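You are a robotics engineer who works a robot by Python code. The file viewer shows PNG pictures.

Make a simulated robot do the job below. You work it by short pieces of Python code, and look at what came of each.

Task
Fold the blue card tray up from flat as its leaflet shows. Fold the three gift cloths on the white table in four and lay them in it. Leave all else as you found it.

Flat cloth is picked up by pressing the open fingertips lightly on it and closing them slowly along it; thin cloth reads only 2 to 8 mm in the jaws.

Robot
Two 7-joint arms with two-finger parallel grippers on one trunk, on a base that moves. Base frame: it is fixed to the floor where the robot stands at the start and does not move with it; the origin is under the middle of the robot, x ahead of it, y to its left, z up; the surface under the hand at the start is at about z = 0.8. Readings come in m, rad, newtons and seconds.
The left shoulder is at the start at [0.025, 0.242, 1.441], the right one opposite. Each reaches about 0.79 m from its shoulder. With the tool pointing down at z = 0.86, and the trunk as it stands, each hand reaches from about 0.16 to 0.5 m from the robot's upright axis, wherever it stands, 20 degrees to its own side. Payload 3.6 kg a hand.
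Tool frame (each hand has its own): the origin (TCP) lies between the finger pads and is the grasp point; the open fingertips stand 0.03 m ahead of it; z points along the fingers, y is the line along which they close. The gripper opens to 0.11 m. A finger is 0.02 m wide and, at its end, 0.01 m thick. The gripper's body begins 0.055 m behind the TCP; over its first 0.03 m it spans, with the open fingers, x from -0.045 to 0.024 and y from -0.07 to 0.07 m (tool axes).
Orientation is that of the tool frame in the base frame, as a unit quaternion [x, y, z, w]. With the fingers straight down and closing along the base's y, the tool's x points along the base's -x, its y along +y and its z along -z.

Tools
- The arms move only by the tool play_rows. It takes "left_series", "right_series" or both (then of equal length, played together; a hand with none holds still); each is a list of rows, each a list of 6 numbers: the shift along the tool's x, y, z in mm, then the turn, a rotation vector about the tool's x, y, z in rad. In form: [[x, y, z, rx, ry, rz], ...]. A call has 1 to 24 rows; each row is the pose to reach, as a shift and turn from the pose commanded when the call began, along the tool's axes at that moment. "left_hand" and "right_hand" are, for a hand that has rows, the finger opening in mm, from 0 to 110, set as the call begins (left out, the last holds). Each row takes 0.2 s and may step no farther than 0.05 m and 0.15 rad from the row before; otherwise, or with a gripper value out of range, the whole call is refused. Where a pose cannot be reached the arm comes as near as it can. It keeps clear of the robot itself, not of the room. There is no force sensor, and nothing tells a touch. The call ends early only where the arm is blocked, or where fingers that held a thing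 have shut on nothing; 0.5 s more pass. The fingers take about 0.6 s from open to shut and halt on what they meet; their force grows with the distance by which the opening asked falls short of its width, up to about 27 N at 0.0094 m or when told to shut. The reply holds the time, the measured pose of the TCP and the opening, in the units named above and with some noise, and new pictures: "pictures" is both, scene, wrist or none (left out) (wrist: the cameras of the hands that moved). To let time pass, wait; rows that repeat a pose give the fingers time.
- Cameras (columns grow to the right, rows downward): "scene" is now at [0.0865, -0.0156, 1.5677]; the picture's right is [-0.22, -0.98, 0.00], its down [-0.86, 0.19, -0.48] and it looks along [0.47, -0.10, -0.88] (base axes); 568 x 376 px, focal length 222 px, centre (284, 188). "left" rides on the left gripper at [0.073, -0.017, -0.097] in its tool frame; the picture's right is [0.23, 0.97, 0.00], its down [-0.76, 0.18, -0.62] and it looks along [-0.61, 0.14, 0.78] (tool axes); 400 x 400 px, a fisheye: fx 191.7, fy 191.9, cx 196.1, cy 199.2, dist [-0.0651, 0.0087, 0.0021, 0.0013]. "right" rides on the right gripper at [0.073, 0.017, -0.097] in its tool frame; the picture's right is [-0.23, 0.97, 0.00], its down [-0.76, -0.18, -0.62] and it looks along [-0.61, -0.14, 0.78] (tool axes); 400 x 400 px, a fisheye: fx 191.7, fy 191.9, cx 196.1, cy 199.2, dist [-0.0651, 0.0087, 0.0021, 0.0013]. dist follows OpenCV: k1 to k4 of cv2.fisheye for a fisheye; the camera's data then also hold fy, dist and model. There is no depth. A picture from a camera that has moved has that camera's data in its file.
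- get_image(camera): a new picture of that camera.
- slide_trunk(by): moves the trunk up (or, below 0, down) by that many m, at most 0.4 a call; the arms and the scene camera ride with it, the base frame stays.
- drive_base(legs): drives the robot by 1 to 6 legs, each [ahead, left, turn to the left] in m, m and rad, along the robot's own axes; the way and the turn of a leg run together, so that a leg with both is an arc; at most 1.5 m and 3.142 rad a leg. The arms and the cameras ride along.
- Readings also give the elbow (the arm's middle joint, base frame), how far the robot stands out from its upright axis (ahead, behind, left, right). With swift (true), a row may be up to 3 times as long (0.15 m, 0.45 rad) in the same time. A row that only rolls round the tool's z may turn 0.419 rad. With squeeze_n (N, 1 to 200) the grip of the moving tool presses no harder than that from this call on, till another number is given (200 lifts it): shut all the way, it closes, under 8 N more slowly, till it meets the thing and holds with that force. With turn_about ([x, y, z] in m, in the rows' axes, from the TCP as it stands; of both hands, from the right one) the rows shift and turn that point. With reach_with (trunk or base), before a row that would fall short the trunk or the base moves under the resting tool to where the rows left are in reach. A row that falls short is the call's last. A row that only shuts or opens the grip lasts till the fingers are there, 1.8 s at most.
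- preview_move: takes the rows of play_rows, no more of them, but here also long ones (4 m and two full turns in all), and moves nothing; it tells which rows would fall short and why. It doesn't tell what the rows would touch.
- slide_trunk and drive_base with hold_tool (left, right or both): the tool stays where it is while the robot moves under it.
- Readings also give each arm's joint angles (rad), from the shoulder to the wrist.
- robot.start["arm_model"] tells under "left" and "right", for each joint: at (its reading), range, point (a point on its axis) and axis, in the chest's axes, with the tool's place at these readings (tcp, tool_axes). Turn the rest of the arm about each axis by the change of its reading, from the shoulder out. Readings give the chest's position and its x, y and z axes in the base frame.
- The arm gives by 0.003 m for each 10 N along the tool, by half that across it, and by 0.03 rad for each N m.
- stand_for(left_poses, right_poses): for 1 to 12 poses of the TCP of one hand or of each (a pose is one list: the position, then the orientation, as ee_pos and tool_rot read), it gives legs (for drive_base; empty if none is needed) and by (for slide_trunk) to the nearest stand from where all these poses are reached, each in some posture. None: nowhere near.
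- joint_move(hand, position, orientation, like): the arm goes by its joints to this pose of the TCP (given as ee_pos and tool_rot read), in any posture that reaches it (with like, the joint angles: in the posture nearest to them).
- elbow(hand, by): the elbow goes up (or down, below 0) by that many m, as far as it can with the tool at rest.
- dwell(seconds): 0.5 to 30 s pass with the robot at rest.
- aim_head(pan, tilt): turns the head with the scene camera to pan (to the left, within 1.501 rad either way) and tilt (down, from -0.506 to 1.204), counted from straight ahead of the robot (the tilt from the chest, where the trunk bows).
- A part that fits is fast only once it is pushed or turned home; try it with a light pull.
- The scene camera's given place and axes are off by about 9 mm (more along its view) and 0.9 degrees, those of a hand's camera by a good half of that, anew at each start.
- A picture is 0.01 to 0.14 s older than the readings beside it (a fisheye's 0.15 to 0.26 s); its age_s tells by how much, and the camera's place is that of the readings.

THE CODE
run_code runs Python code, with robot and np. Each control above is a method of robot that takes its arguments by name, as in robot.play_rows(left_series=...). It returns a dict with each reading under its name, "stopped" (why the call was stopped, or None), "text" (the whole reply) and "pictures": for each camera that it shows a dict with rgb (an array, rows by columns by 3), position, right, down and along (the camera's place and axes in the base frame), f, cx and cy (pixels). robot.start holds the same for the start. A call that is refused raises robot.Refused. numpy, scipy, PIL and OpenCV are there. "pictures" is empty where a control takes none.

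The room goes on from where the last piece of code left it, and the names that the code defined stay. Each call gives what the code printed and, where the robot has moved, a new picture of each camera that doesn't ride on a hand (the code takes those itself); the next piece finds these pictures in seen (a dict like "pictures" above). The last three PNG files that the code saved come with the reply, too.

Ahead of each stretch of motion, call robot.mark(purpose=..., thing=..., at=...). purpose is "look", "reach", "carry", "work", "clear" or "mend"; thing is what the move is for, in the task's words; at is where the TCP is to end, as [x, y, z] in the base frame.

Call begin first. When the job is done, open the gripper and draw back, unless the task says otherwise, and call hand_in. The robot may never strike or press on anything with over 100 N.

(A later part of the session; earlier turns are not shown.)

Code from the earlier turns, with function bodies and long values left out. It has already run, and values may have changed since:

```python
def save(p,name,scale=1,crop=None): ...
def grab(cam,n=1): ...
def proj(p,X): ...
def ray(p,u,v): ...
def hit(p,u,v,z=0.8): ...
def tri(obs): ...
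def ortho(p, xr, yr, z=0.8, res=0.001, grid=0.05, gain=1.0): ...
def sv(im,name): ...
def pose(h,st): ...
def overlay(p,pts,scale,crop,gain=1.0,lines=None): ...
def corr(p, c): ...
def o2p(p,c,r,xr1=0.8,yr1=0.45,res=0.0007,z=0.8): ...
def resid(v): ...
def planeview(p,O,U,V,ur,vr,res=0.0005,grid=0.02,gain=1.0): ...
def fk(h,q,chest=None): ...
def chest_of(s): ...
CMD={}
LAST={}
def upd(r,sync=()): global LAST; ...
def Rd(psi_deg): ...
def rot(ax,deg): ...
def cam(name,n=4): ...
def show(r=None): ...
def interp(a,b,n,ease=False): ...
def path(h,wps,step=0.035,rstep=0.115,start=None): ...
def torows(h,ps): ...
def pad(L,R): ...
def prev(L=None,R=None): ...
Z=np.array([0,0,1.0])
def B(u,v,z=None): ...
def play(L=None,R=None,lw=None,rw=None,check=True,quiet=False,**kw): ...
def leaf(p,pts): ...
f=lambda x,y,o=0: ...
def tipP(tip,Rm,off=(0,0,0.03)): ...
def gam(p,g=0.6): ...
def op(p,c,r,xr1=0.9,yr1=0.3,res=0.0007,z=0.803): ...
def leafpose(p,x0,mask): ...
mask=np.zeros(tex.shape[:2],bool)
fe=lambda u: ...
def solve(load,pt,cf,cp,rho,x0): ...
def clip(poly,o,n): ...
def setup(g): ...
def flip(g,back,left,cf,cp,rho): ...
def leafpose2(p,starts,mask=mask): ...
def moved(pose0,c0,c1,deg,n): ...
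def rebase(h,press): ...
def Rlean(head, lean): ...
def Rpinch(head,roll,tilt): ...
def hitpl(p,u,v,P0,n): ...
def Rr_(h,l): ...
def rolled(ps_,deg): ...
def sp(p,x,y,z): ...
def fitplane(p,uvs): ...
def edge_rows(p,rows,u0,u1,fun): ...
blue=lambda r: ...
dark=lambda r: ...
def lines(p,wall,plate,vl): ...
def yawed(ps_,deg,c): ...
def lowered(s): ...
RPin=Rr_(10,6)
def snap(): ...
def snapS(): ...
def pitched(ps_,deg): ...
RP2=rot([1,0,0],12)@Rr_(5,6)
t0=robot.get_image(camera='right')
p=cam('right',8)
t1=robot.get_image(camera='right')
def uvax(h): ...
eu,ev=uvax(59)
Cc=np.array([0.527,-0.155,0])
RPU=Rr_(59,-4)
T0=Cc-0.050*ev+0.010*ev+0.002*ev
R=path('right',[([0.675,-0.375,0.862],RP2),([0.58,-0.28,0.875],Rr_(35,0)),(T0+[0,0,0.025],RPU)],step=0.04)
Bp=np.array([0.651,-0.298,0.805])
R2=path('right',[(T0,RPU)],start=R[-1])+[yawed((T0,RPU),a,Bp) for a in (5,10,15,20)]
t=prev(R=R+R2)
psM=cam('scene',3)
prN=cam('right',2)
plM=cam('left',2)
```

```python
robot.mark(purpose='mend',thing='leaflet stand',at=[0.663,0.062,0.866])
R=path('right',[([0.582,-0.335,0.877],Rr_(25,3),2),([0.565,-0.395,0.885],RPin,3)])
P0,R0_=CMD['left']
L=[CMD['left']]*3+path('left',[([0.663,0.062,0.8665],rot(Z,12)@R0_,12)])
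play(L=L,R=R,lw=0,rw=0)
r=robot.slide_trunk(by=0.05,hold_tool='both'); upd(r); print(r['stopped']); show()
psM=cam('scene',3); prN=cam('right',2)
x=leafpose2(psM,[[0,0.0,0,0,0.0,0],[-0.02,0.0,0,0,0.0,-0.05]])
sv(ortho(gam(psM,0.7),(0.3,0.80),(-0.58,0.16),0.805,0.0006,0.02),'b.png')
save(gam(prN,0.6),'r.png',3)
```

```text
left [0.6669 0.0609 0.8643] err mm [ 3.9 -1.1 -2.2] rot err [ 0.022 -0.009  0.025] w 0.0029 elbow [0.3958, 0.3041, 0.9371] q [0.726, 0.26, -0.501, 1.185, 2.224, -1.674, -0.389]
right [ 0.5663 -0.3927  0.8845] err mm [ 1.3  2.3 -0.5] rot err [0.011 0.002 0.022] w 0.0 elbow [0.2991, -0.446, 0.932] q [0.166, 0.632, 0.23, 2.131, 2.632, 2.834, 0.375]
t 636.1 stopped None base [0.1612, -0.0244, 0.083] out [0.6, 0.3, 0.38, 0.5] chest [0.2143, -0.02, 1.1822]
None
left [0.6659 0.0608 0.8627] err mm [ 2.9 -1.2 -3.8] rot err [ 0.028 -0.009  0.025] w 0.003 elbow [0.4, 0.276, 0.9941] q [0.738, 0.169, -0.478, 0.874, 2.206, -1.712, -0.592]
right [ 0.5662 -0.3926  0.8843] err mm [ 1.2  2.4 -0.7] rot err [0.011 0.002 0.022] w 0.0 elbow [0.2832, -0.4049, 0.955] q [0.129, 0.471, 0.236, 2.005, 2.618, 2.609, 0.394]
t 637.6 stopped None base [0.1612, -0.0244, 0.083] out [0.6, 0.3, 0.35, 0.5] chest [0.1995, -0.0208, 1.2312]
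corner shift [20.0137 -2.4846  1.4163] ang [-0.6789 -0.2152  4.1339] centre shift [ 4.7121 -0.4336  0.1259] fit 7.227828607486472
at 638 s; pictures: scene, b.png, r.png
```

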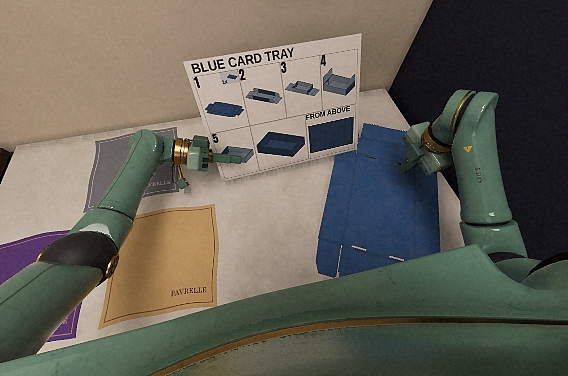

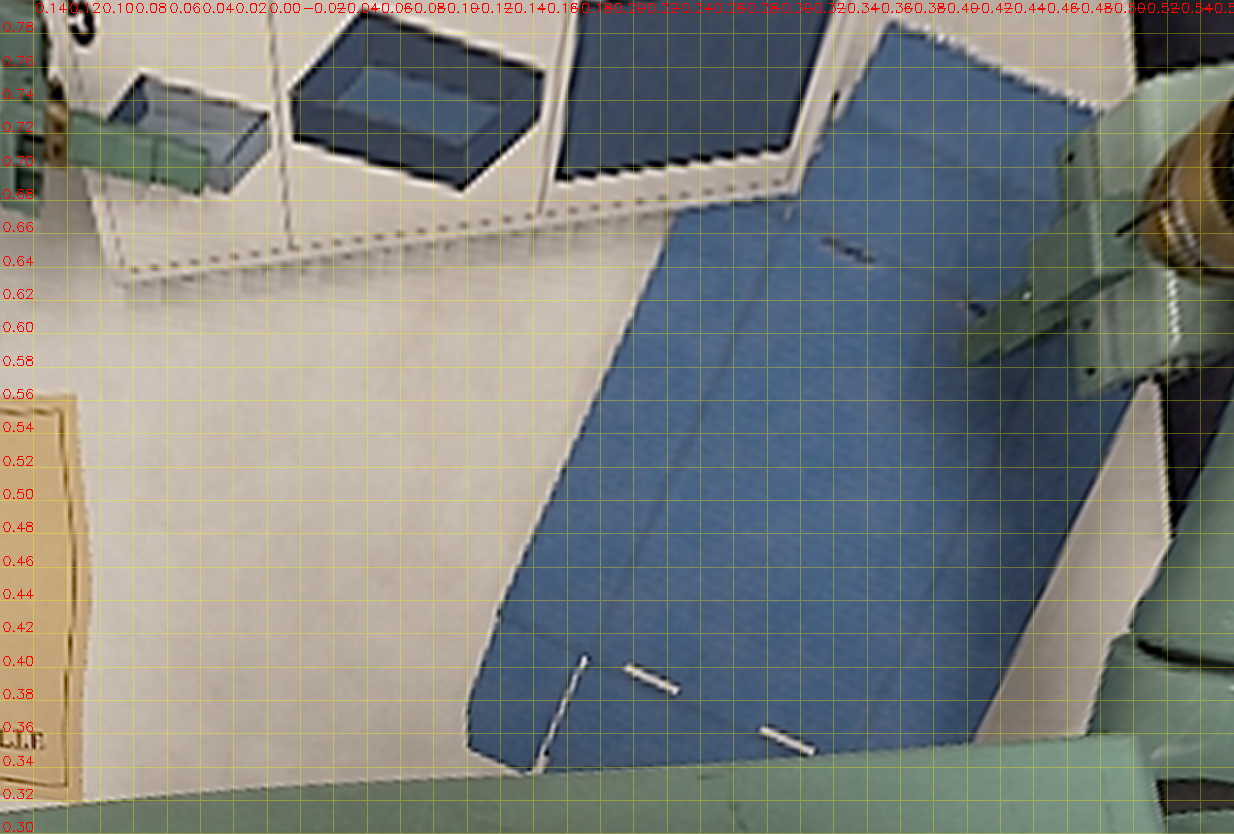

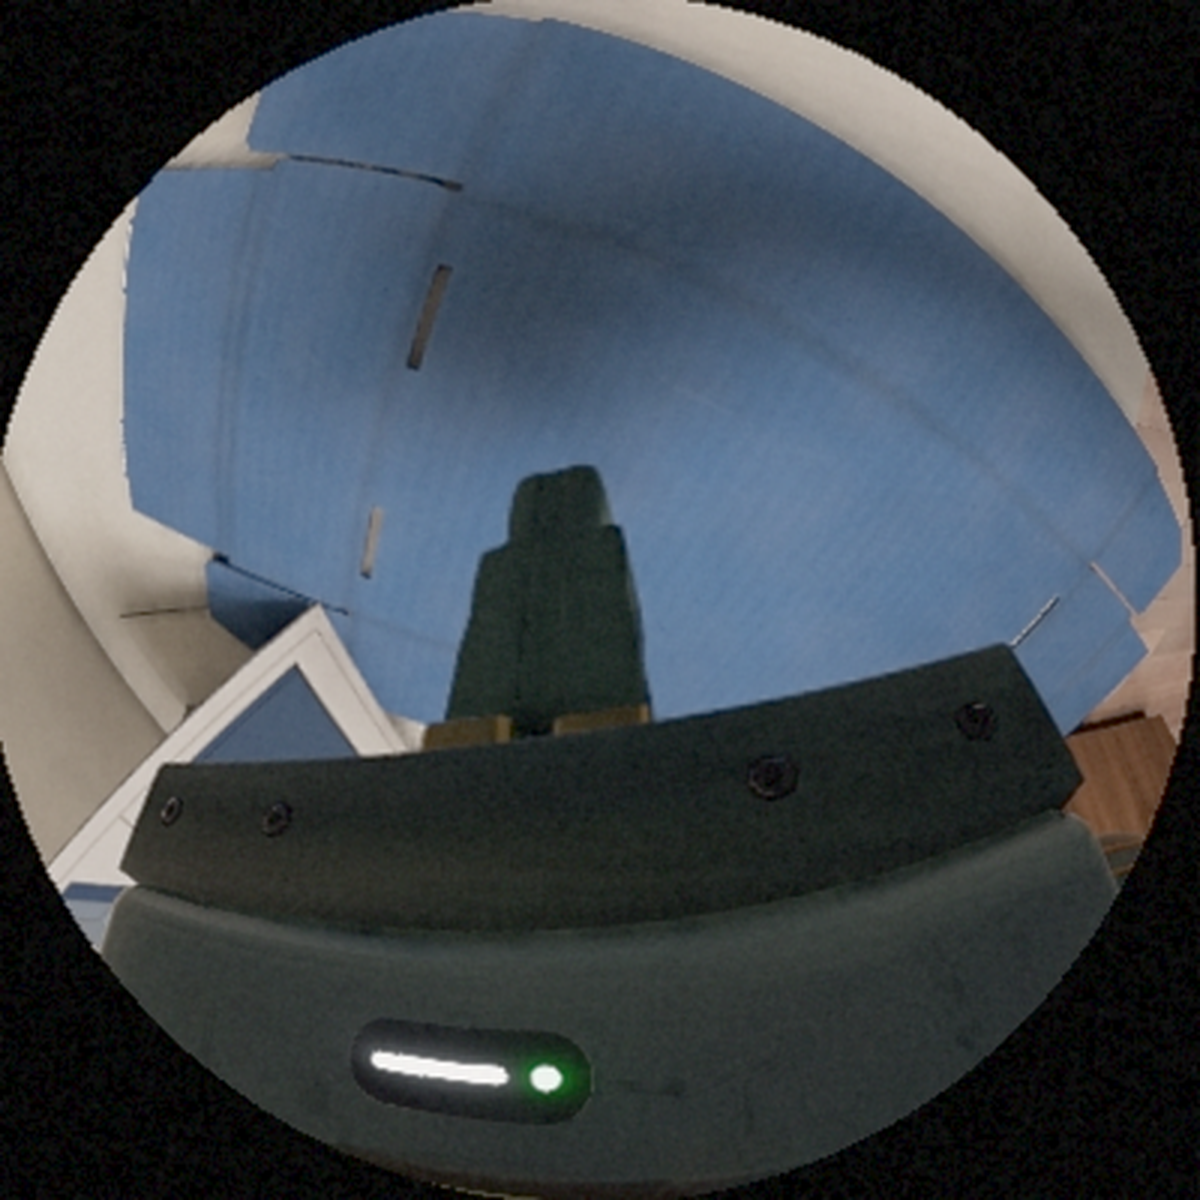

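```python
upd(LAST,('left','right'))
robot.mark(purpose='mend',thing='card tray wedged in the leaflet stand',at=[0.495,-0.285,0.834])
RP3=Rr_(0,3)
tipQ=np.array([0.495,-0.285,0.803]); T=tipP(tipQ,RP3)
play(R=path('right',[(T+[0.01,-0.02,0.02],RP3),(T+[0,0,0.008],RP3),(T-[0,0,0.005],RP3,2)]))
def meas(n=1):
    global x
    p=cam('scene',n); 
    xx,e=leafpose(p,x[:6],mask); x=xx
    im=ortho(p,(0.40,0.62),(-0.30,0.0),0.803,0.001,0).astype(float); bl=(im[...,2]-im[...,0])/(im.sum(2)+10)
    pts=[]
    for r_ in range(0,bl.shape[0],3):
        s=bl[r_]; k=np.argmax(s>0.06)
        if k>0 and im[r_,min(k+4,299),2]>im[r_,min(k+4,299),1]+8: pts.append((0.62-r_*0.001,-(k-1+(0.06-s[k-1])/(s[k]-s[k-1]))*0.001))
    pts=np.array(pts)
    for _ in range(3):
        c=np.polyfit(pts[:,0],pts[:,1],1); e_=np.abs(np.polyval(c,pts[:,0])-pts[:,1]); pts=pts[e_<=max(2.5*np.median(e_),3e-4)]
    hb=90+np.degrees(np.arctan(c[0])); hl=3.8+np.degrees(x[5])
    return p,hb,hl,len(pts)
PIN7=CMD['left']; dy=0; PIC=[]
def pullstep(target,dw,mx=0.005):
    global dy
    e=(CMD['left'][0]-pose('left',LAST)[0])[1]
    st_=np.clip((target-e)*1.2,0,mx)
    if st_>0.0005:
        dy+=st_; play(L=path('left',[(PIN7[0]+[0,dy,0],None,1)]),check=False,quiet=True)
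    upd(robot.dwell(seconds=dw))
    return (round(LAST['t'],1),round(dy*1000,1),(pose('left',LAST)[0]-CMD['left'][0])*1000,(pose('right',LAST)[0]-CMD['right'][0])*1000)
p,hb,hl,n=meas(); print(hb,hl,hb-hl,n); PIC.append(cam('right',1))
for i in range(6):
    print(*pullstep(0.006,2.5))
p,hb,hl,n=meas(); print(hb,hl,hb-hl,n); PIC.append(cam('right',1))
sv(np.hstack([ortho(gam(q,0.6),(0.60,0.78),(-0.38,-0.20),0.806,0.0003,0.01) for q in PIC]),'a.png')
sv(ortho(gam(p,0.7),(0.3,0.80),(-0.58,0.16),0.805,0.0006,0.02),'b.png')
```

```text
left [0.6657 0.0617 0.862 ] err mm [-0.2  0.9 -0.7] rot err [ 0.009 -0.003 -0.002] w 0.003 elbow [0.4, 0.2759, 0.996] q [0.742, 0.168, -0.482, 0.867, 2.196, -1.709, -0.595]
right [ 0.4935 -0.2835  0.8356] err mm [0.1 1.5 7.6] rot err [0.004 0.    0.003] w 0.0 elbow [0.2161, -0.3311, 0.9261] q [-0.075, 0.218, 0.031, 2.213, 2.332, 2.581, 0.71]
t 640.2 stopped None base [0.1612, -0.0243, 0.083] out [0.6, 0.3, 0.35, 0.38] chest [0.1983, -0.0196, 1.2325]
65.6732917506306 7.982389197119039 57.690902553511556 60
643.0 5.0 [ 0.6 -0.5 -1. ] [0.3701 0.7    8.2411]
646.3 10.0 [ 0.8  0.1 -0.7] [0.6701 1.2    8.0411]
649.6 15.0 [ 0.8 -0.4 -0.9] [0.6701 1.5    8.3411]
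652.9 20.0 [ 0.8  0.1 -0.4] [0.3701 1.5    8.3411]
656.1 25.0 [ 0.7 -0.3 -1. ] [0.5701 1.5    8.5411]
659.5 30.0 [ 0.6 -0.1 -1.2] [0.6701 1.3    8.6411]
67.06731246259835 8.68371977486455 58.3835926877338 60
at 660 s; pictures: scene, a.png, b.png
```

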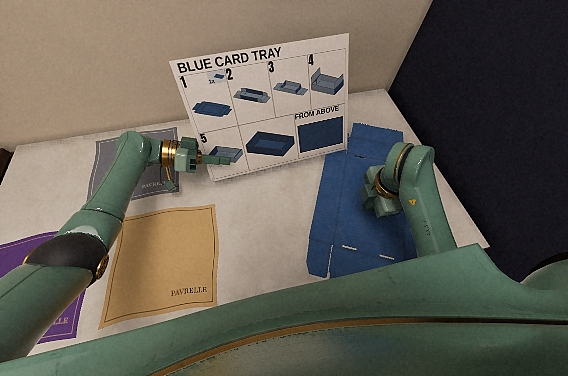

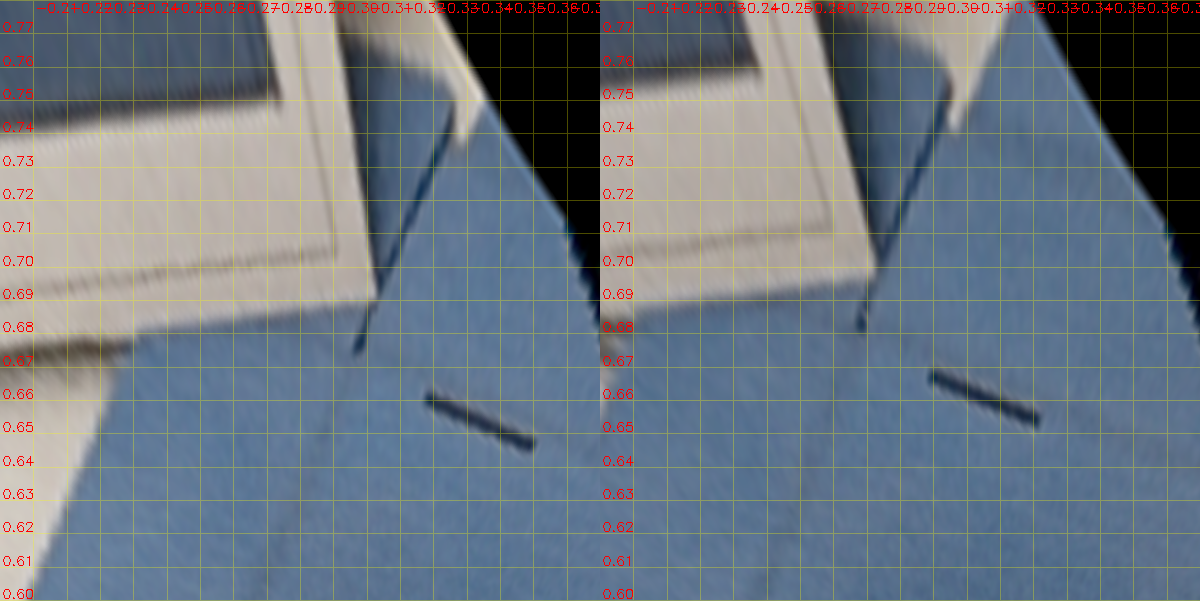

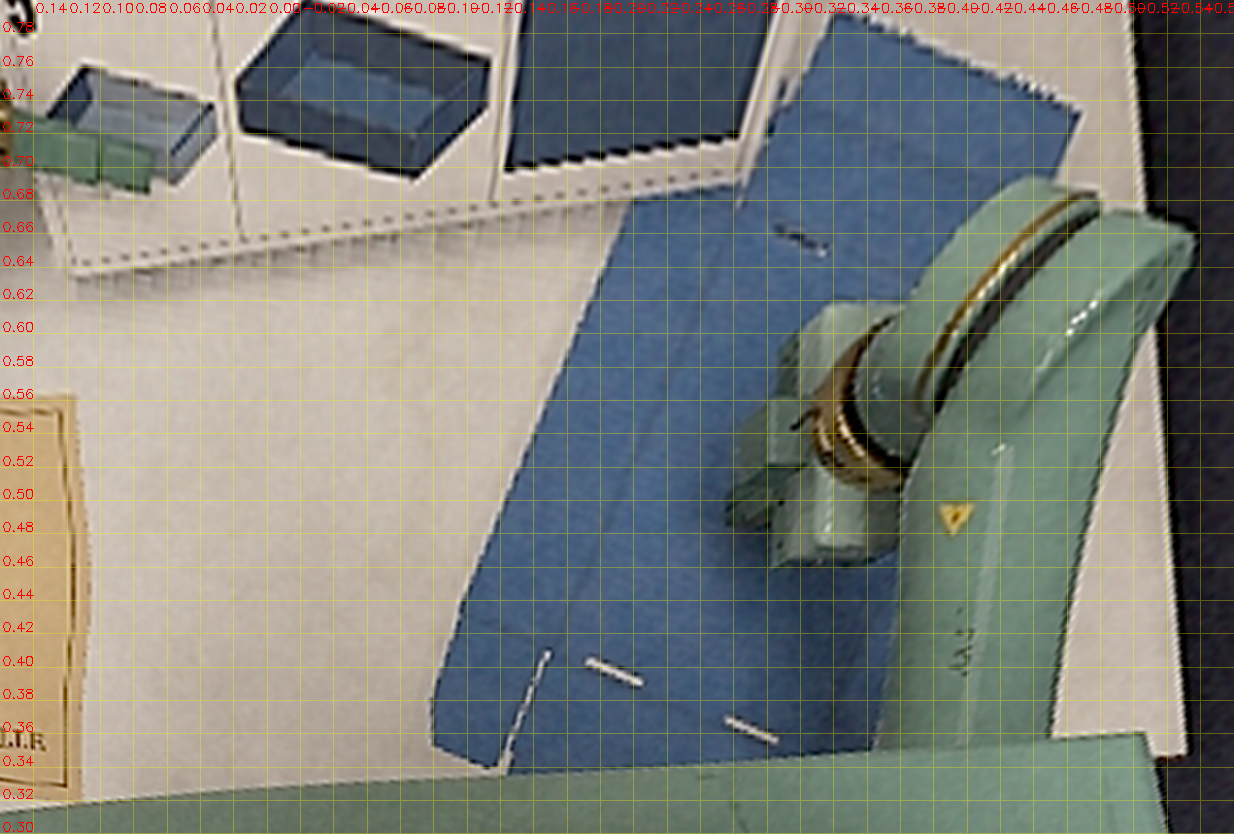

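```python
robot.mark(purpose='mend',thing='card tray wedged in the leaflet stand',at=[0.54,-0.2,0.837])
eu,ev=uvax(67); Cc=np.array([0.548,-0.160,0]); RPU=Rr_(67,-4)
T0=Cc-0.036*ev; T0[2]=0.8365
R=path('right',[([0.50,-0.275,0.86],RP3),(T0+[0,0,0.025],RPU)],step=0.04)
Bp=np.array([0.69,-0.285,0.805])
R2=path('right',[(T0,RPU)],start=R[-1])+[yawed((T0,RPU),a,Bp) for a in (5,10,15,20,25)]
t=prev(R=R+R2); print(t[:300])
if t.startswith('every'):
    play(R=R[:1],check=False,quiet=True)
    play(R=R[1:],rw=100,check=False)
    prN=cam('right',2); p,hb,hl,n=meas(); print(hb,hl,hb-hl,n)
    sv(ortho(gam(prN,0.6),(0.44,0.68),(-0.32,-0.08),0.804,0.0003,0.02),'a.png')
```

```text
every row is in reach
left [0.6666 0.0908 0.8613] err mm [ 0.7  0.  -1.4] rot err [0.007 0.    0.005] w 0.003 elbow [0.398, 0.291, 0.997] q [0.742, 0.215, -0.461, 0.86, 2.246, -1.766, -0.592]
right [ 0.535  -0.1918  0.8692] err mm [1.1 1.3 7.7] rot err [0.002 0.006 0.002] w 0.0995 elbow [0.36, -0.3878, 0.971] q [0.433, 0.508, -0.637, 2.072, 2.578, 2.758, 0.112]
t 663.6 stopped None base [0.1612, -0.0244, 0.083] out [0.6, 0.3, 0.36, 0.45] chest [0.2001, -0.0208, 1.2315]
66.64393722225215 8.389909293355416 58.25402792889673 48
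at 664 s; pictures: scene, a.png
```

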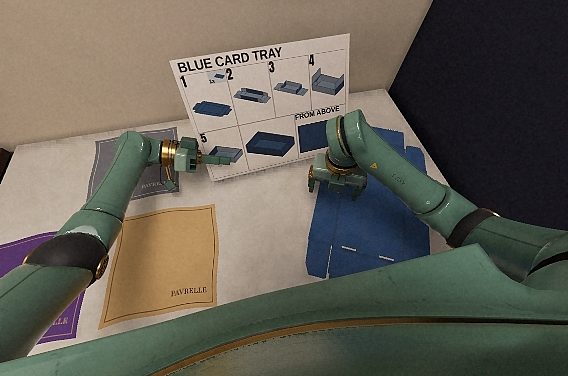

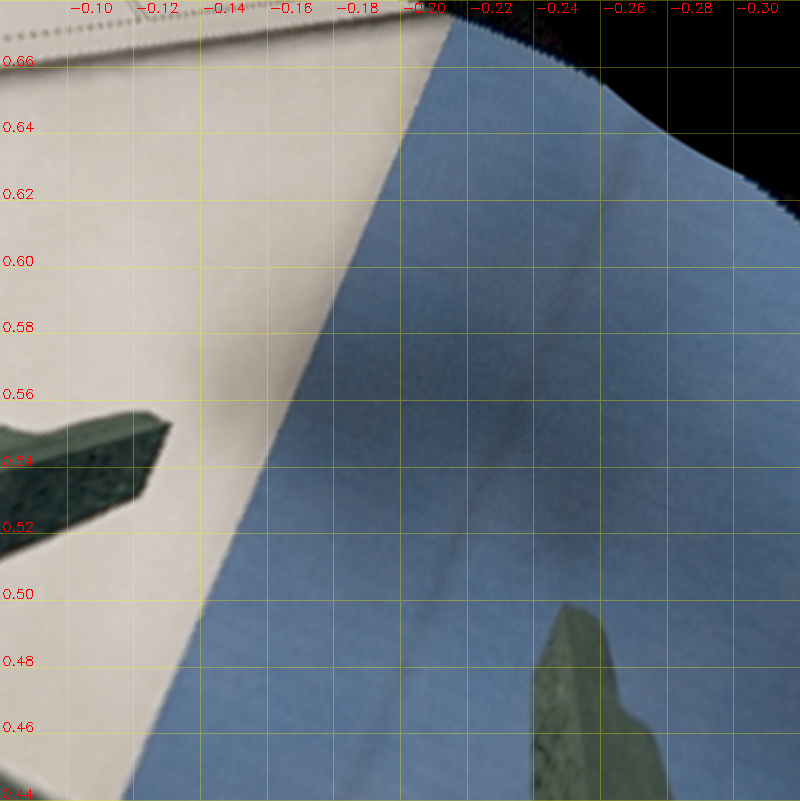

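```python
print(LAST['text'])
pv=robot.preview_move(right_series=[[0,0,0,0,0,0]]); print(pv)
for h in ('right',):
    for j in robot.start['arm_model'][h]['joints'] if isinstance(robot.start['arm_model'][h],dict) and 'joints' in robot.start['arm_model'][h] else [robot.start['arm_model'][h]]: print(j)
```

```text
t: 663.6
left_ee_pos: [0.6666, 0.0908, 0.8613]
left_tool_rot: [0.407, 0.701, -0.523, 0.263]
left_width: 0.003
left_joint angles: [0.742, 0.215, -0.461, 0.86, 2.246, -1.766, -0.592]
left_elbow: [0.398, 0.291, 0.997]
right_ee_pos: [0.535, -0.1918, 0.8692]
right_tool_rot: [0.98, -0.198, -0.01, 0.034]
right_width: 0.0995
right_joint angles: [0.433, 0.508, -0.637, 2.072, 2.578, 2.758, 0.112]
right_elbow: [0.36, -0.3878, 0.971]
right joints allow a turn about the tool's z of: [2.967, -3.316]
trunk travel left (down, up): [-0.346, 0.418]
robot x, y, heading: [0.1612, -0.0244, 0.083]
stands out: [0.6, 0.3, 0.36, 0.45]
chest position: [0.2001, -0.0208, 1.2315]
chest axes: [[0.9908, 0.0772, -0.1109], [-0.0777, 0.997, -0.0001], [0.1105, 0.0087, 0.9938]]
head pan, tilt: [-0.22, 1.07]
{'stopped': None, 'text': 'every row is in reach', 'every row is in reach': '', 'pictures': {}}
{'at': [0.27716, -0.09285, 0.27419, 1.45718, 2.28411, 2.08218, 2.17067], 'range': [[-1.15192, 2.96706], [-0.40143, 2.56563], [-2.56563, 2.56563], [0.03491, 2.51327], [-2.86234, 2.86234], [-2.86234, 2.86234], [-3.00197, 3.00197]], 'point': [[0.0195, -0.1736, 0.0003], [0.0195, -0.2416, 0.0003], [0.045, -0.2329, -0.0894], [0.1318, -0.2205, -0.2915], [0.2249, -0.2407, -0.3081], [0.4124, -0.2911, -0.2828], [0.4133, -0.2906, -0.3378]], 'axis': [[0.0, -1.0, 0.0001], [-0.9617, 0.0, -0.2739], [0.2728, 0.0927, -0.9576], [-0.2359, -0.9585, -0.16], [0.9576, -0.2573, 0.1294], [0.7208, 0.4947, -0.4855], [0.0152, 0.0077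, -0.9999]], 'slides': [False, False, False, False, False, False, False], 'tcp': [0.4153, -0.2896, -0.4728], 'tool_axes': [[-0.9999, -0.0029, -0.0152], [-0.003, 1.0, 0.0077], [0.0152, 0.0077, -0.9999]]}
at 667 s; pictures: scene
```

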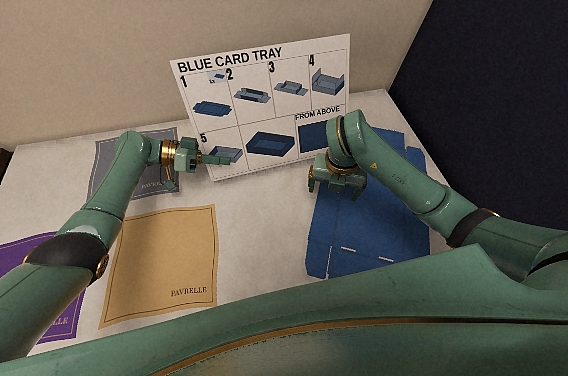

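```python
upd(LAST,('left','right'))
def wait(s):
    r=robot.dwell(seconds=s); upd(r)
    if r['stopped']: print('!!',r['stopped']); show(); raise RuntimeError('stopped')
    return r
robot.mark(purpose='mend',thing='card tray wedged in the leaflet stand',at=[0.50,-0.24,0.837])
T1=CMD['right'][0].copy(); T1[2]=0.837; T2=T1-0.013*ev
play(R=path('right',[(T1,RPU,2),(T2,RPU,2)]),check=False)
arc=0; PIC=[cam('right',1)]
try:
  for i in range(8):
    evn=rot(Z,arc)@ev; e=(pose('right',LAST)[0]-CMD['right'][0])@evn
    arc+=np.degrees(np.clip((0.003-e)*1.5,0,0.004)/0.18)
    play(R=[yawed((T2,RPU),arc,Bp)],check=False,quiet=True); wait(1.5)
    print(round(LAST['t'],1),round(arc,1),(pose('left',LAST)[0]-CMD['left'][0])*1000,(pose('right',LAST)[0]-CMD['right'][0])*1000)
    if i in(3,7):
        p,hb,hl,n=meas(); print(hb,hl,hb-hl,n)
except RuntimeError as ex: print(ex)
PIC.append(cam('right',1))
sv(np.hstack([ortho(gam(q,0.6),(0.46,0.72),(-0.32,-0.12),0.804,0.0004,0.02) for q in PIC]),'a.png')
sv(ortho(gam(p,0.7),(0.3,0.80),(-0.58,0.16),0.805,0.0006,0.02),'b.png')
```

```text
left [0.6665 0.0907 0.8612] err mm [-0.1 -0.1 -0.1] rot err [-0.001 -0.002 -0.002] w 0.003 elbow [0.398, 0.291, 0.997] q [0.742, 0.215, -0.461, 0.862, 2.244, -1.763, -0.593]
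right [ 0.5293 -0.204   0.8364] err mm [-0.6 -0.2 -0.6] rot err [ 0.004 -0.005  0.003] w 0.0995 elbow [0.324, -0.3789, 0.9521] q [0.293, 0.457, -0.536, 2.039, 2.562, 2.604, 0.101]
t 668.5 stopped None base [0.1612, -0.0244, 0.083] out [0.6, 0.3, 0.36, 0.44] chest [0.2, -0.0209, 1.2315]
670.9 1.3 [-0.4 -0.5  0.2] [-0.255  -0.0564 -0.3   ]
673.0 2.5 [-0.2 -0.9  1. ] [-0.3694  0.1591  0.1   ]
675.4 3.8 [-0.1 -1.5  0.6] [-0.0645  0.0111  0.6   ]
677.6 5.1 [ 0.3 -1.3  1.3] [ 0.0588 -0.1022 -0.7   ]
70.77711055385339 9.144542657878063 61.63256789597533 50
680.2 6.4 [-0.2 -1.3  0.9] [-0.2002  0.3175 -0.1   ]
682.7 7.6 [ 0.  -1.3  1. ] [-0.3423  0.2683 -0.3   ]
684.9 8.9 [ 0.  -0.8  1.2] [-0.0679  0.6484 -0.4   ]
687.3 10.1 [-0.1 -0.9  0.8] [-0.3985 -0.0438  0.2   ]
73.54444021222542 9.135437088221568 64.40900312400386 41
at 688 s; pictures: scene, a.png, b.png
```

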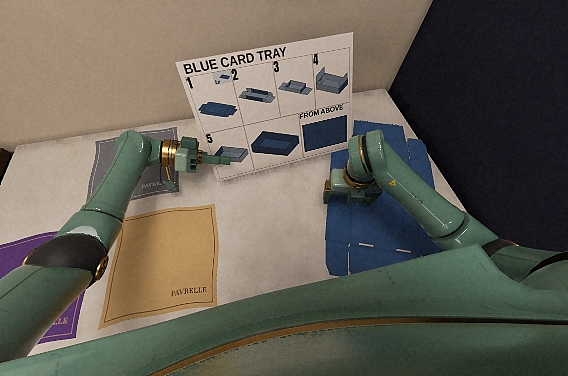

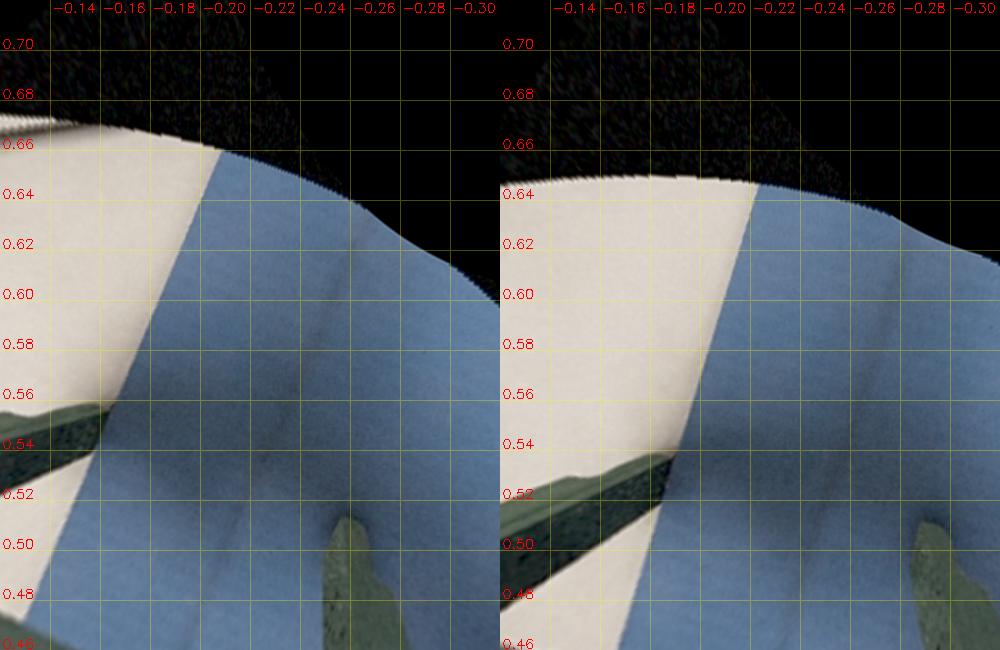

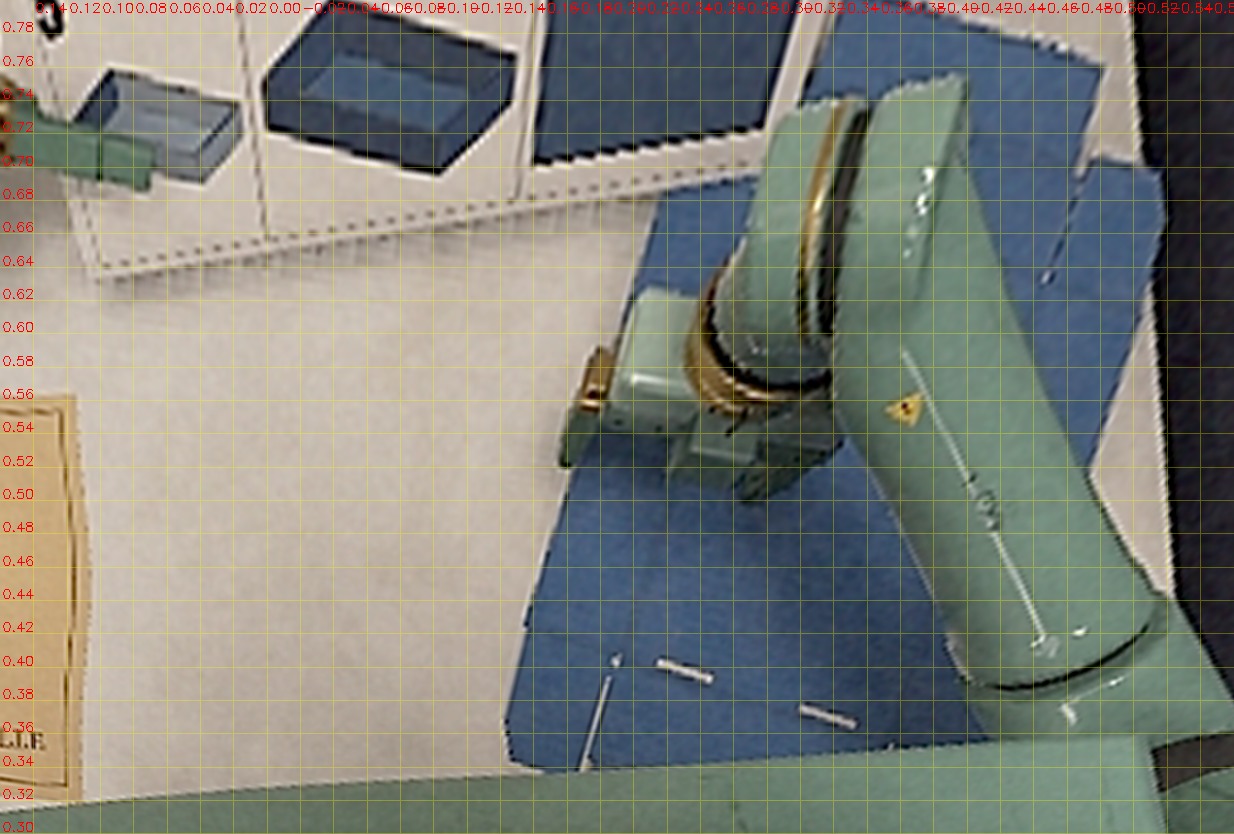

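```python
ims=[]
try:
  for i in range(8):
    evn=rot(Z,arc)@ev; e=(pose('right',LAST)[0]-CMD['right'][0])@evn
    arc+=np.degrees(np.clip((0.003-e)*1.5,0,0.004)/0.18)
    pz=yawed((T2,RPU),arc,Bp)
    play(R=[(pz[0],rot(Z,arc*0.7)@RPU)],check=False,quiet=True); wait(1.8)
    print(round(LAST['t'],1),round(arc,1),(pose('left',LAST)[0]-CMD['left'][0])*1000,(pose('right',LAST)[0]-CMD['right'][0])*1000,LAST['right_joint angles'][5])
    if i in(3,7):
        p,hb,hl,n=meas(2); print(hb,hl,hb-hl,n); ims.append(ortho(gam(p,0.7),(0.62,0.76),(-0.36,-0.20),0.805,0.0003,0.01))
except RuntimeError as ex: print(ex)
sv(np.hstack(ims),'a.png')
sv(ortho(gam(p,0.7),(0.3,0.80),(-0.58,0.16),0.805,0.0006,0.02),'b.png')
```

```text
693.1 11.3 [-0.2 -0.8  0.9] [-0.2845 -0.4134 -0.1   ] 2.531
695.7 12.6 [ 0.1 -1.   0.4] [-0.3558 -0.0593 -0.1   ] 2.498
698.2 13.9 [-0.3 -1.3  0.2] [-0.6131  0.4168 -0.5   ] 2.491
700.9 15.1 [-0.5 -1.4  0.6] [-0.5567  0.1128 -0.4   ] 2.503
74.73082765224173 9.406285067107271 65.32454258513445 39
703.8 16.4 [-0.1 -1.   0.6] [0.2129 0.227  0.2   ] 2.494
706.4 17.7 [ 0.2 -1.5  0.1] [-0.3047  0.0572 -1.    ] 2.48
709.0 19.0 [ 0.2 -1.4  0.5] [-0.4098  0.6017 -0.4   ] 2.489
711.6 20.1 [ 0.1 -1.6  0.1] [-0.3443 -0.0952 -0.7   ] 2.475
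77.40142165550122 10.104827644057604 67.29659401144362 42
at 712 s; pictures: scene, a.png, b.png
```

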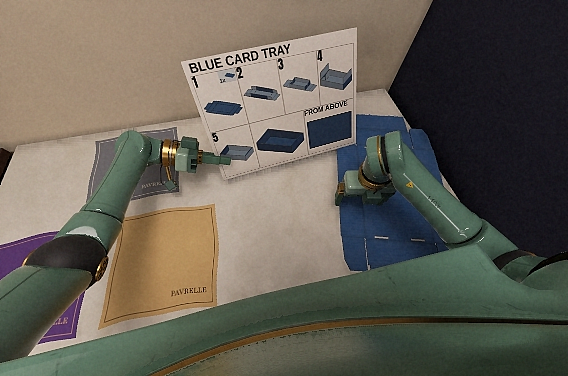

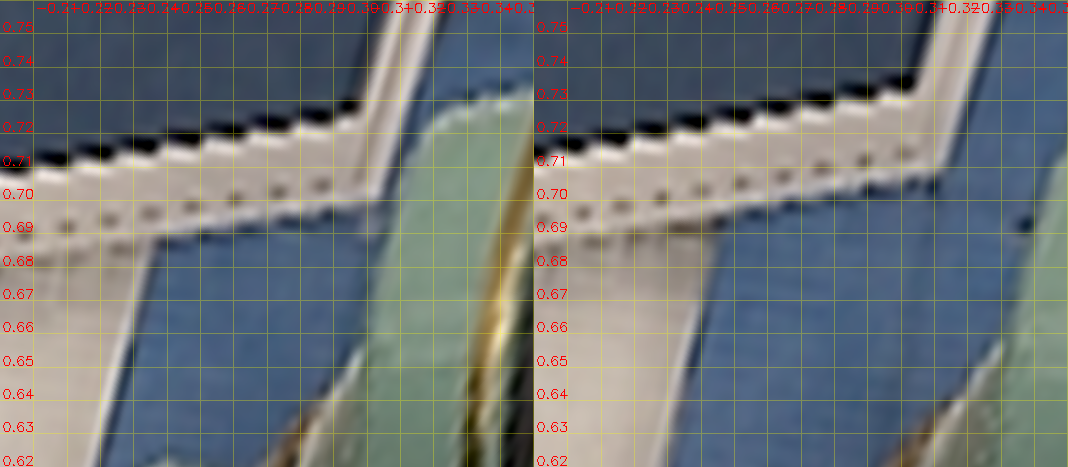

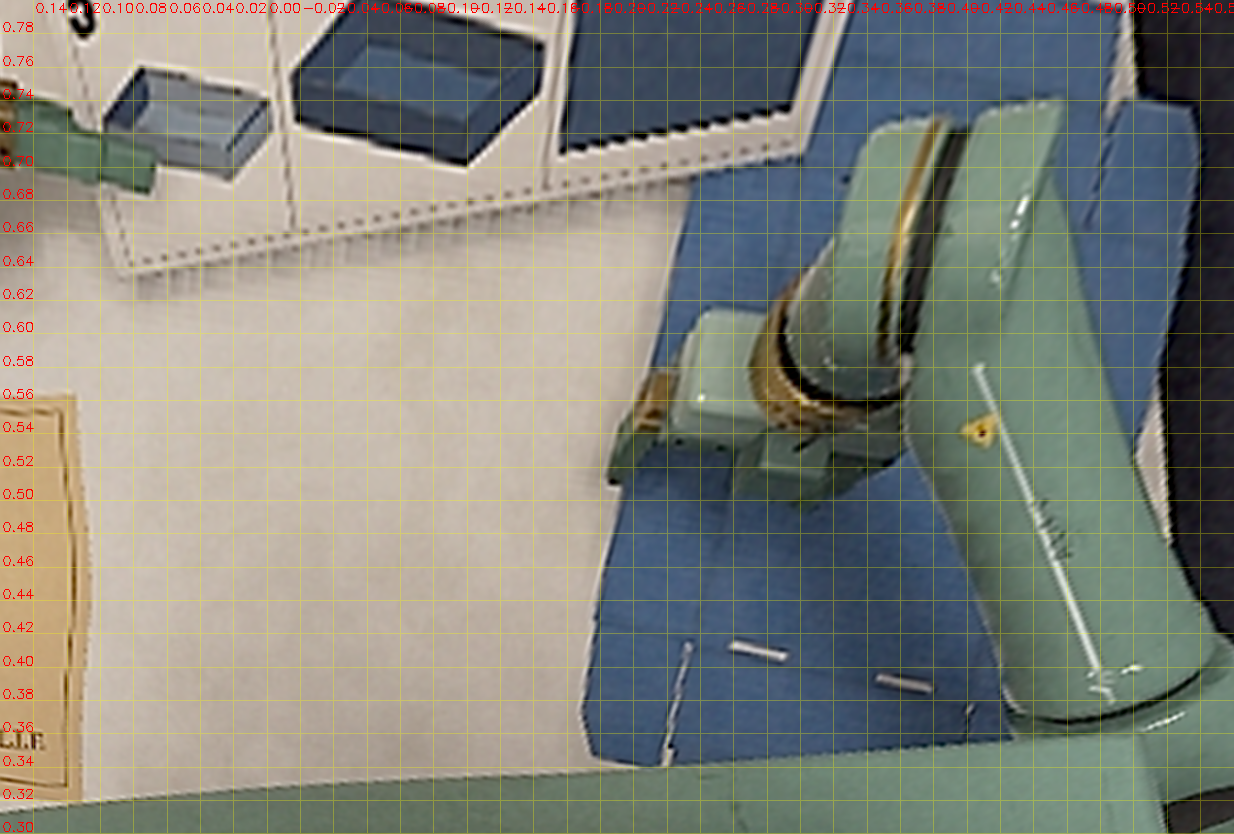

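```python
robot.mark(purpose='mend',thing='card tray wedged in the leaflet stand',at=[0.68,-0.375,0.875])
def Rhook(hb,lean=35,l=-4):
    eu_,ev_=uvax(hb); return rot(eu_,lean)@Rr_(hb-90,l)
RH=Rhook(71)
P0,R0_=CMD['right']
R=path('right',[(P0+[0,0.004,0.03],None,2),([0.54,-0.33,0.89],Rr_(30,0)),([0.60,-0.40,0.89],Rhook(80,20)),([0.675,-0.385,0.878],RH)],step=0.04)
PL0,RL0=CMD['left']
L=[CMD['left']]*2+path('left',[(PL0+[0.0,-0.004,0.0005],rot(Z,-6.5)@RL0,8)])
t=prev(L,R+path('right',[([0.70,-0.33,0.83],RH)],start=R[-1])); print(len(R),t[:300])
if t.startswith('every'):
    play(L=L,R=R,check=False)
    prN=cam('right',2); p=cam('scene',1); x=leafpose2(p,[[0,0,0,0,0,0],x[:6]])
    sv(ortho(gam(prN,0.6),(0.60,0.80),(-0.42,-0.22),0.805,0.00025,0.01),'a.png'); save(gam(prN,0.6),'r.png',3)
    sv(ortho(gam(p,0.7),(0.3,0.80),(-0.58,0.16),0.805,0.0006,0.02),'b.png')
```

```text
20 every row is in reach
left [0.6664 0.0868 0.8627] err mm [-0.2  0.   0.9] rot err [ 0.003  0.001 -0.004] w 0.0031 elbow [0.4239, 0.2759, 1.018] q [0.846, 0.162, -0.489, 0.67, 2.306, -1.916, -0.63]
right [ 0.6752 -0.3857  0.8775] err mm [ 0.2 -0.7 -0.5] rot err [ 0.011 -0.002  0.001] w 0.0995 elbow [0.409, -0.345, 0.9809] q [0.609, 0.265, 0.569, 1.292, 2.613, 2.655, 0.442]
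t 716.5 stopped None base [0.1612, -0.0244, 0.083] out [0.62, 0.3, 0.35, 0.57] chest [0.1999, -0.0212, 1.2322]
corner shift [-16.9315  -6.9638   2.1534] ang [-1.0498 -0.0207 -1.654 ] centre shift [-10.87    -8.0944   1.1076] fit 6.5873760188084445
at 717 s; pictures: scene, a.png, r.png, b.png
```

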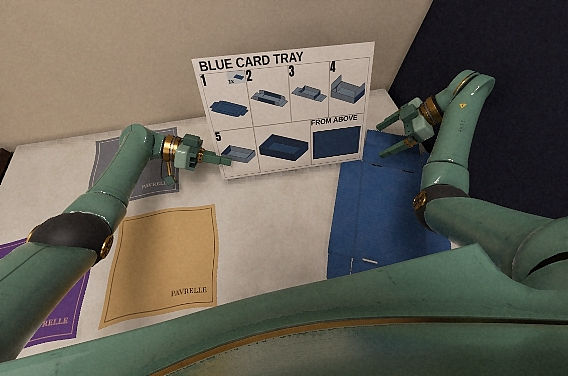

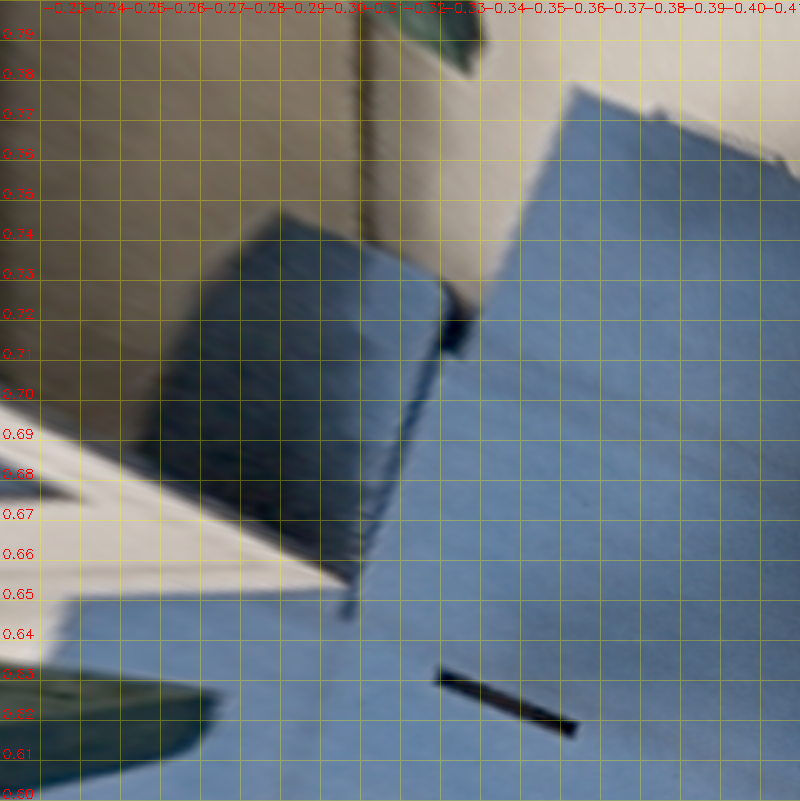

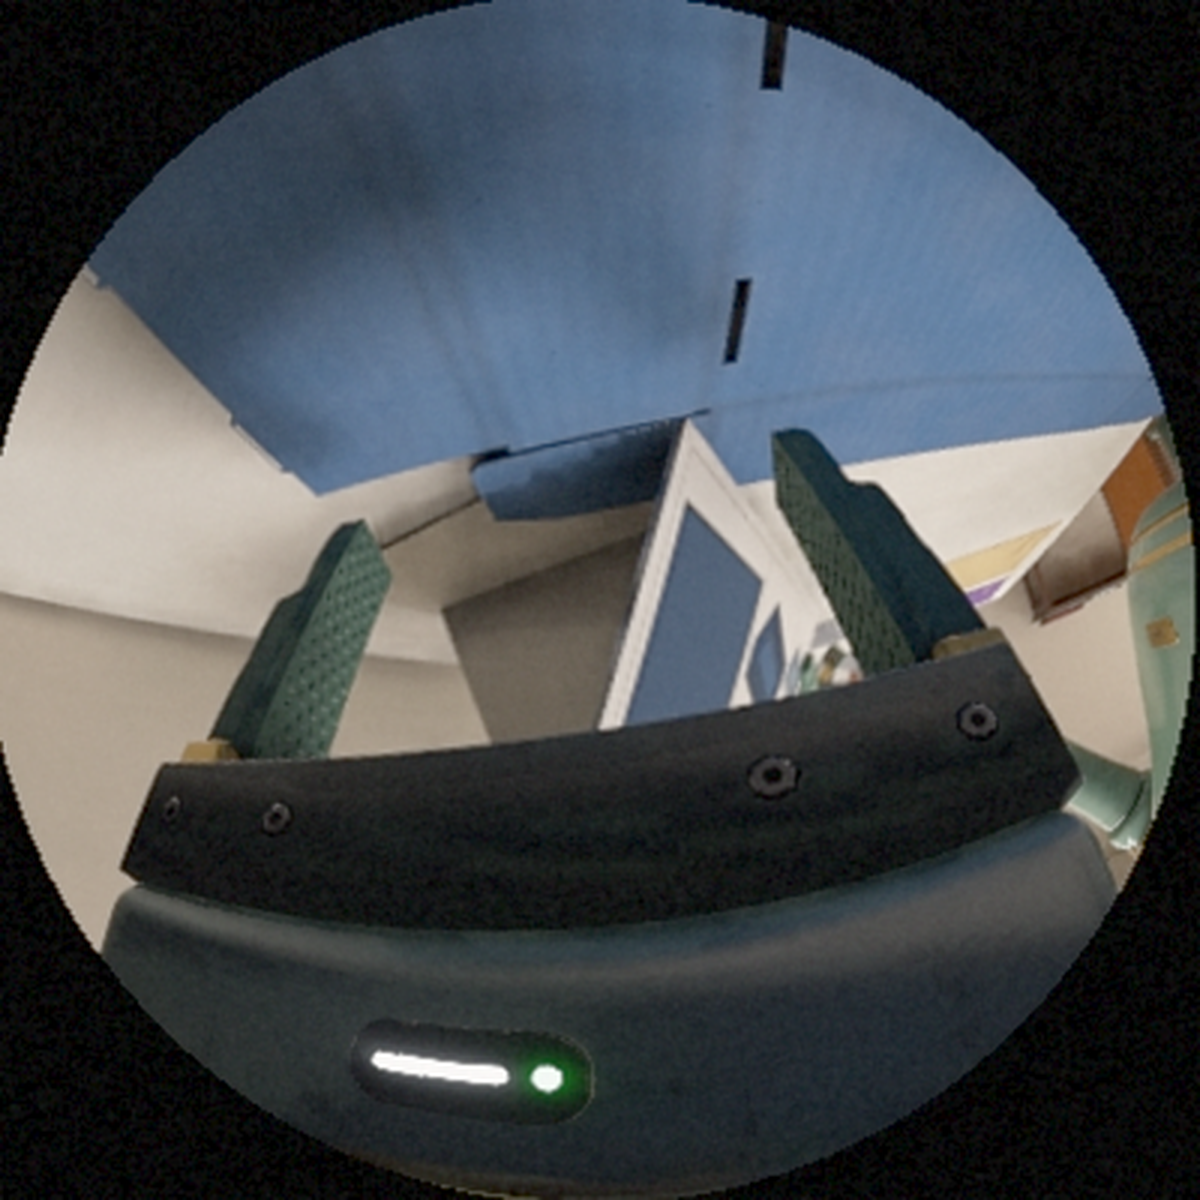

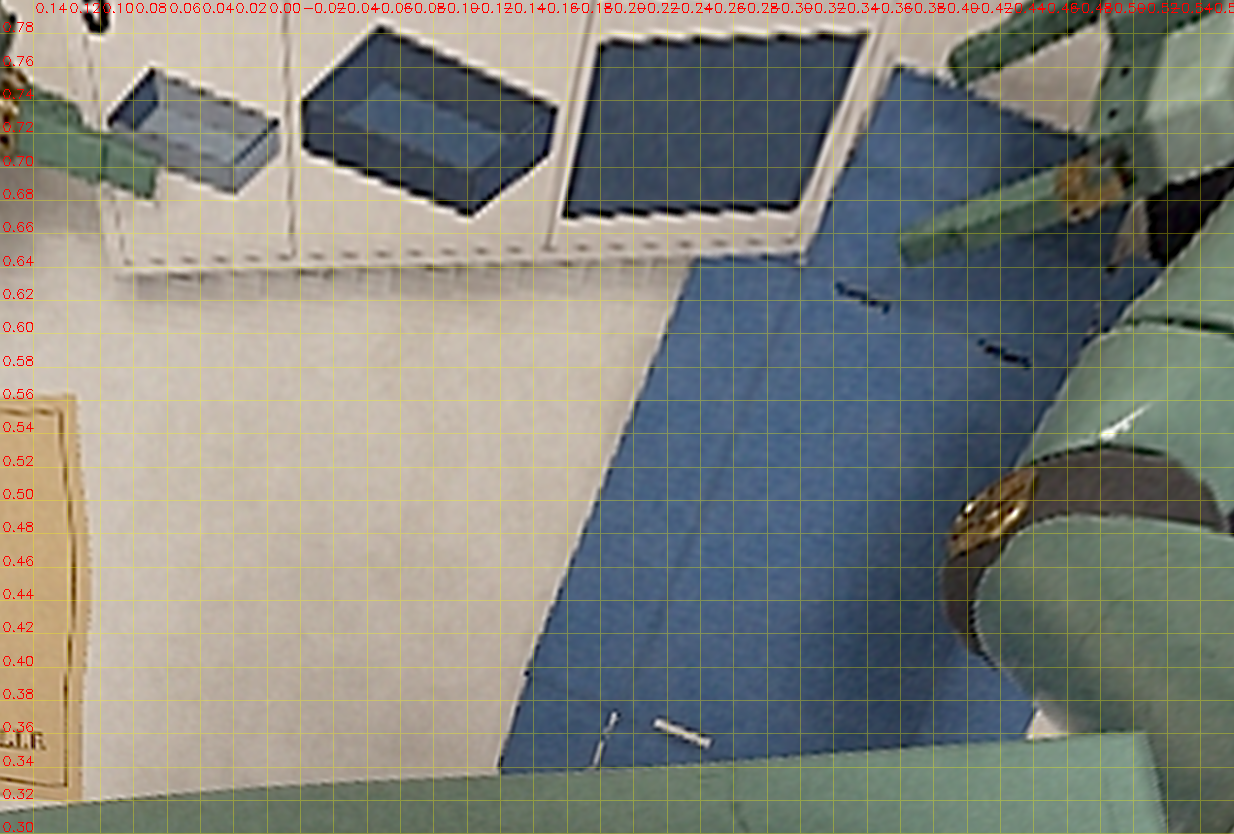

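```python
robot.mark(purpose='mend',thing='card tray wedged in the leaflet stand',at=[0.685,-0.335,0.835])
eu,ev=uvax(69); RH=Rhook(69,35,-6.5)
corner=np.array([0.7295,-0.329,0.8035])+0.009*eu
TH=corner-RH@np.array([0.01,-0.05,0.03]); print(TH)
PL0,RL0=CMD['left']
L=path('left',[(PL0,None,1),(PL0+0.033*np.array([0.037,-0.999,0]),None,4)])
R=path('right',[(TH-0.022*RH[:,2],RH,5)])
play(L=L,R=R,lw=12,quiet=True)
play(L=[CMD['left']],lw=0,check=False)
prN=cam('right',2)
sv(ortho(gam(prN,0.6),(0.60,0.80),(-0.42,-0.22),0.810,0.00025,0.01),'a.png'); save(gam(prN,0.6),'r.png',3)
print(prN['position'])
```

```text
[ 0.6903 -0.327   0.8383]
left [0.6681 0.0531 0.862 ] err mm [ 0.3 -0.7  0.2] rot err [ 0.011  0.003 -0.01 ] w 0.003 elbow [0.4271, 0.258, 1.018] q [0.852, 0.105, -0.506, 0.667, 2.246, -1.854, -0.635]
right [ 0.6878 -0.34    0.8557] err mm [-0.4 -0.4 -0.5] rot err [-0.001 -0.006  0.005] w 0.0995 elbow [0.419, -0.3049, 0.9781] q [0.644, 0.138, 0.592, 1.267, 2.546, 2.557, 0.513]
t 719.5 stopped None base [0.1612, -0.0244, 0.083] out [0.62, 0.3, 0.33, 0.52] chest [0.2001, -0.0213, 1.2322]
[ 0.6418 -0.4334  0.8929]
at 720 s; pictures: scene, a.png, r.png
```

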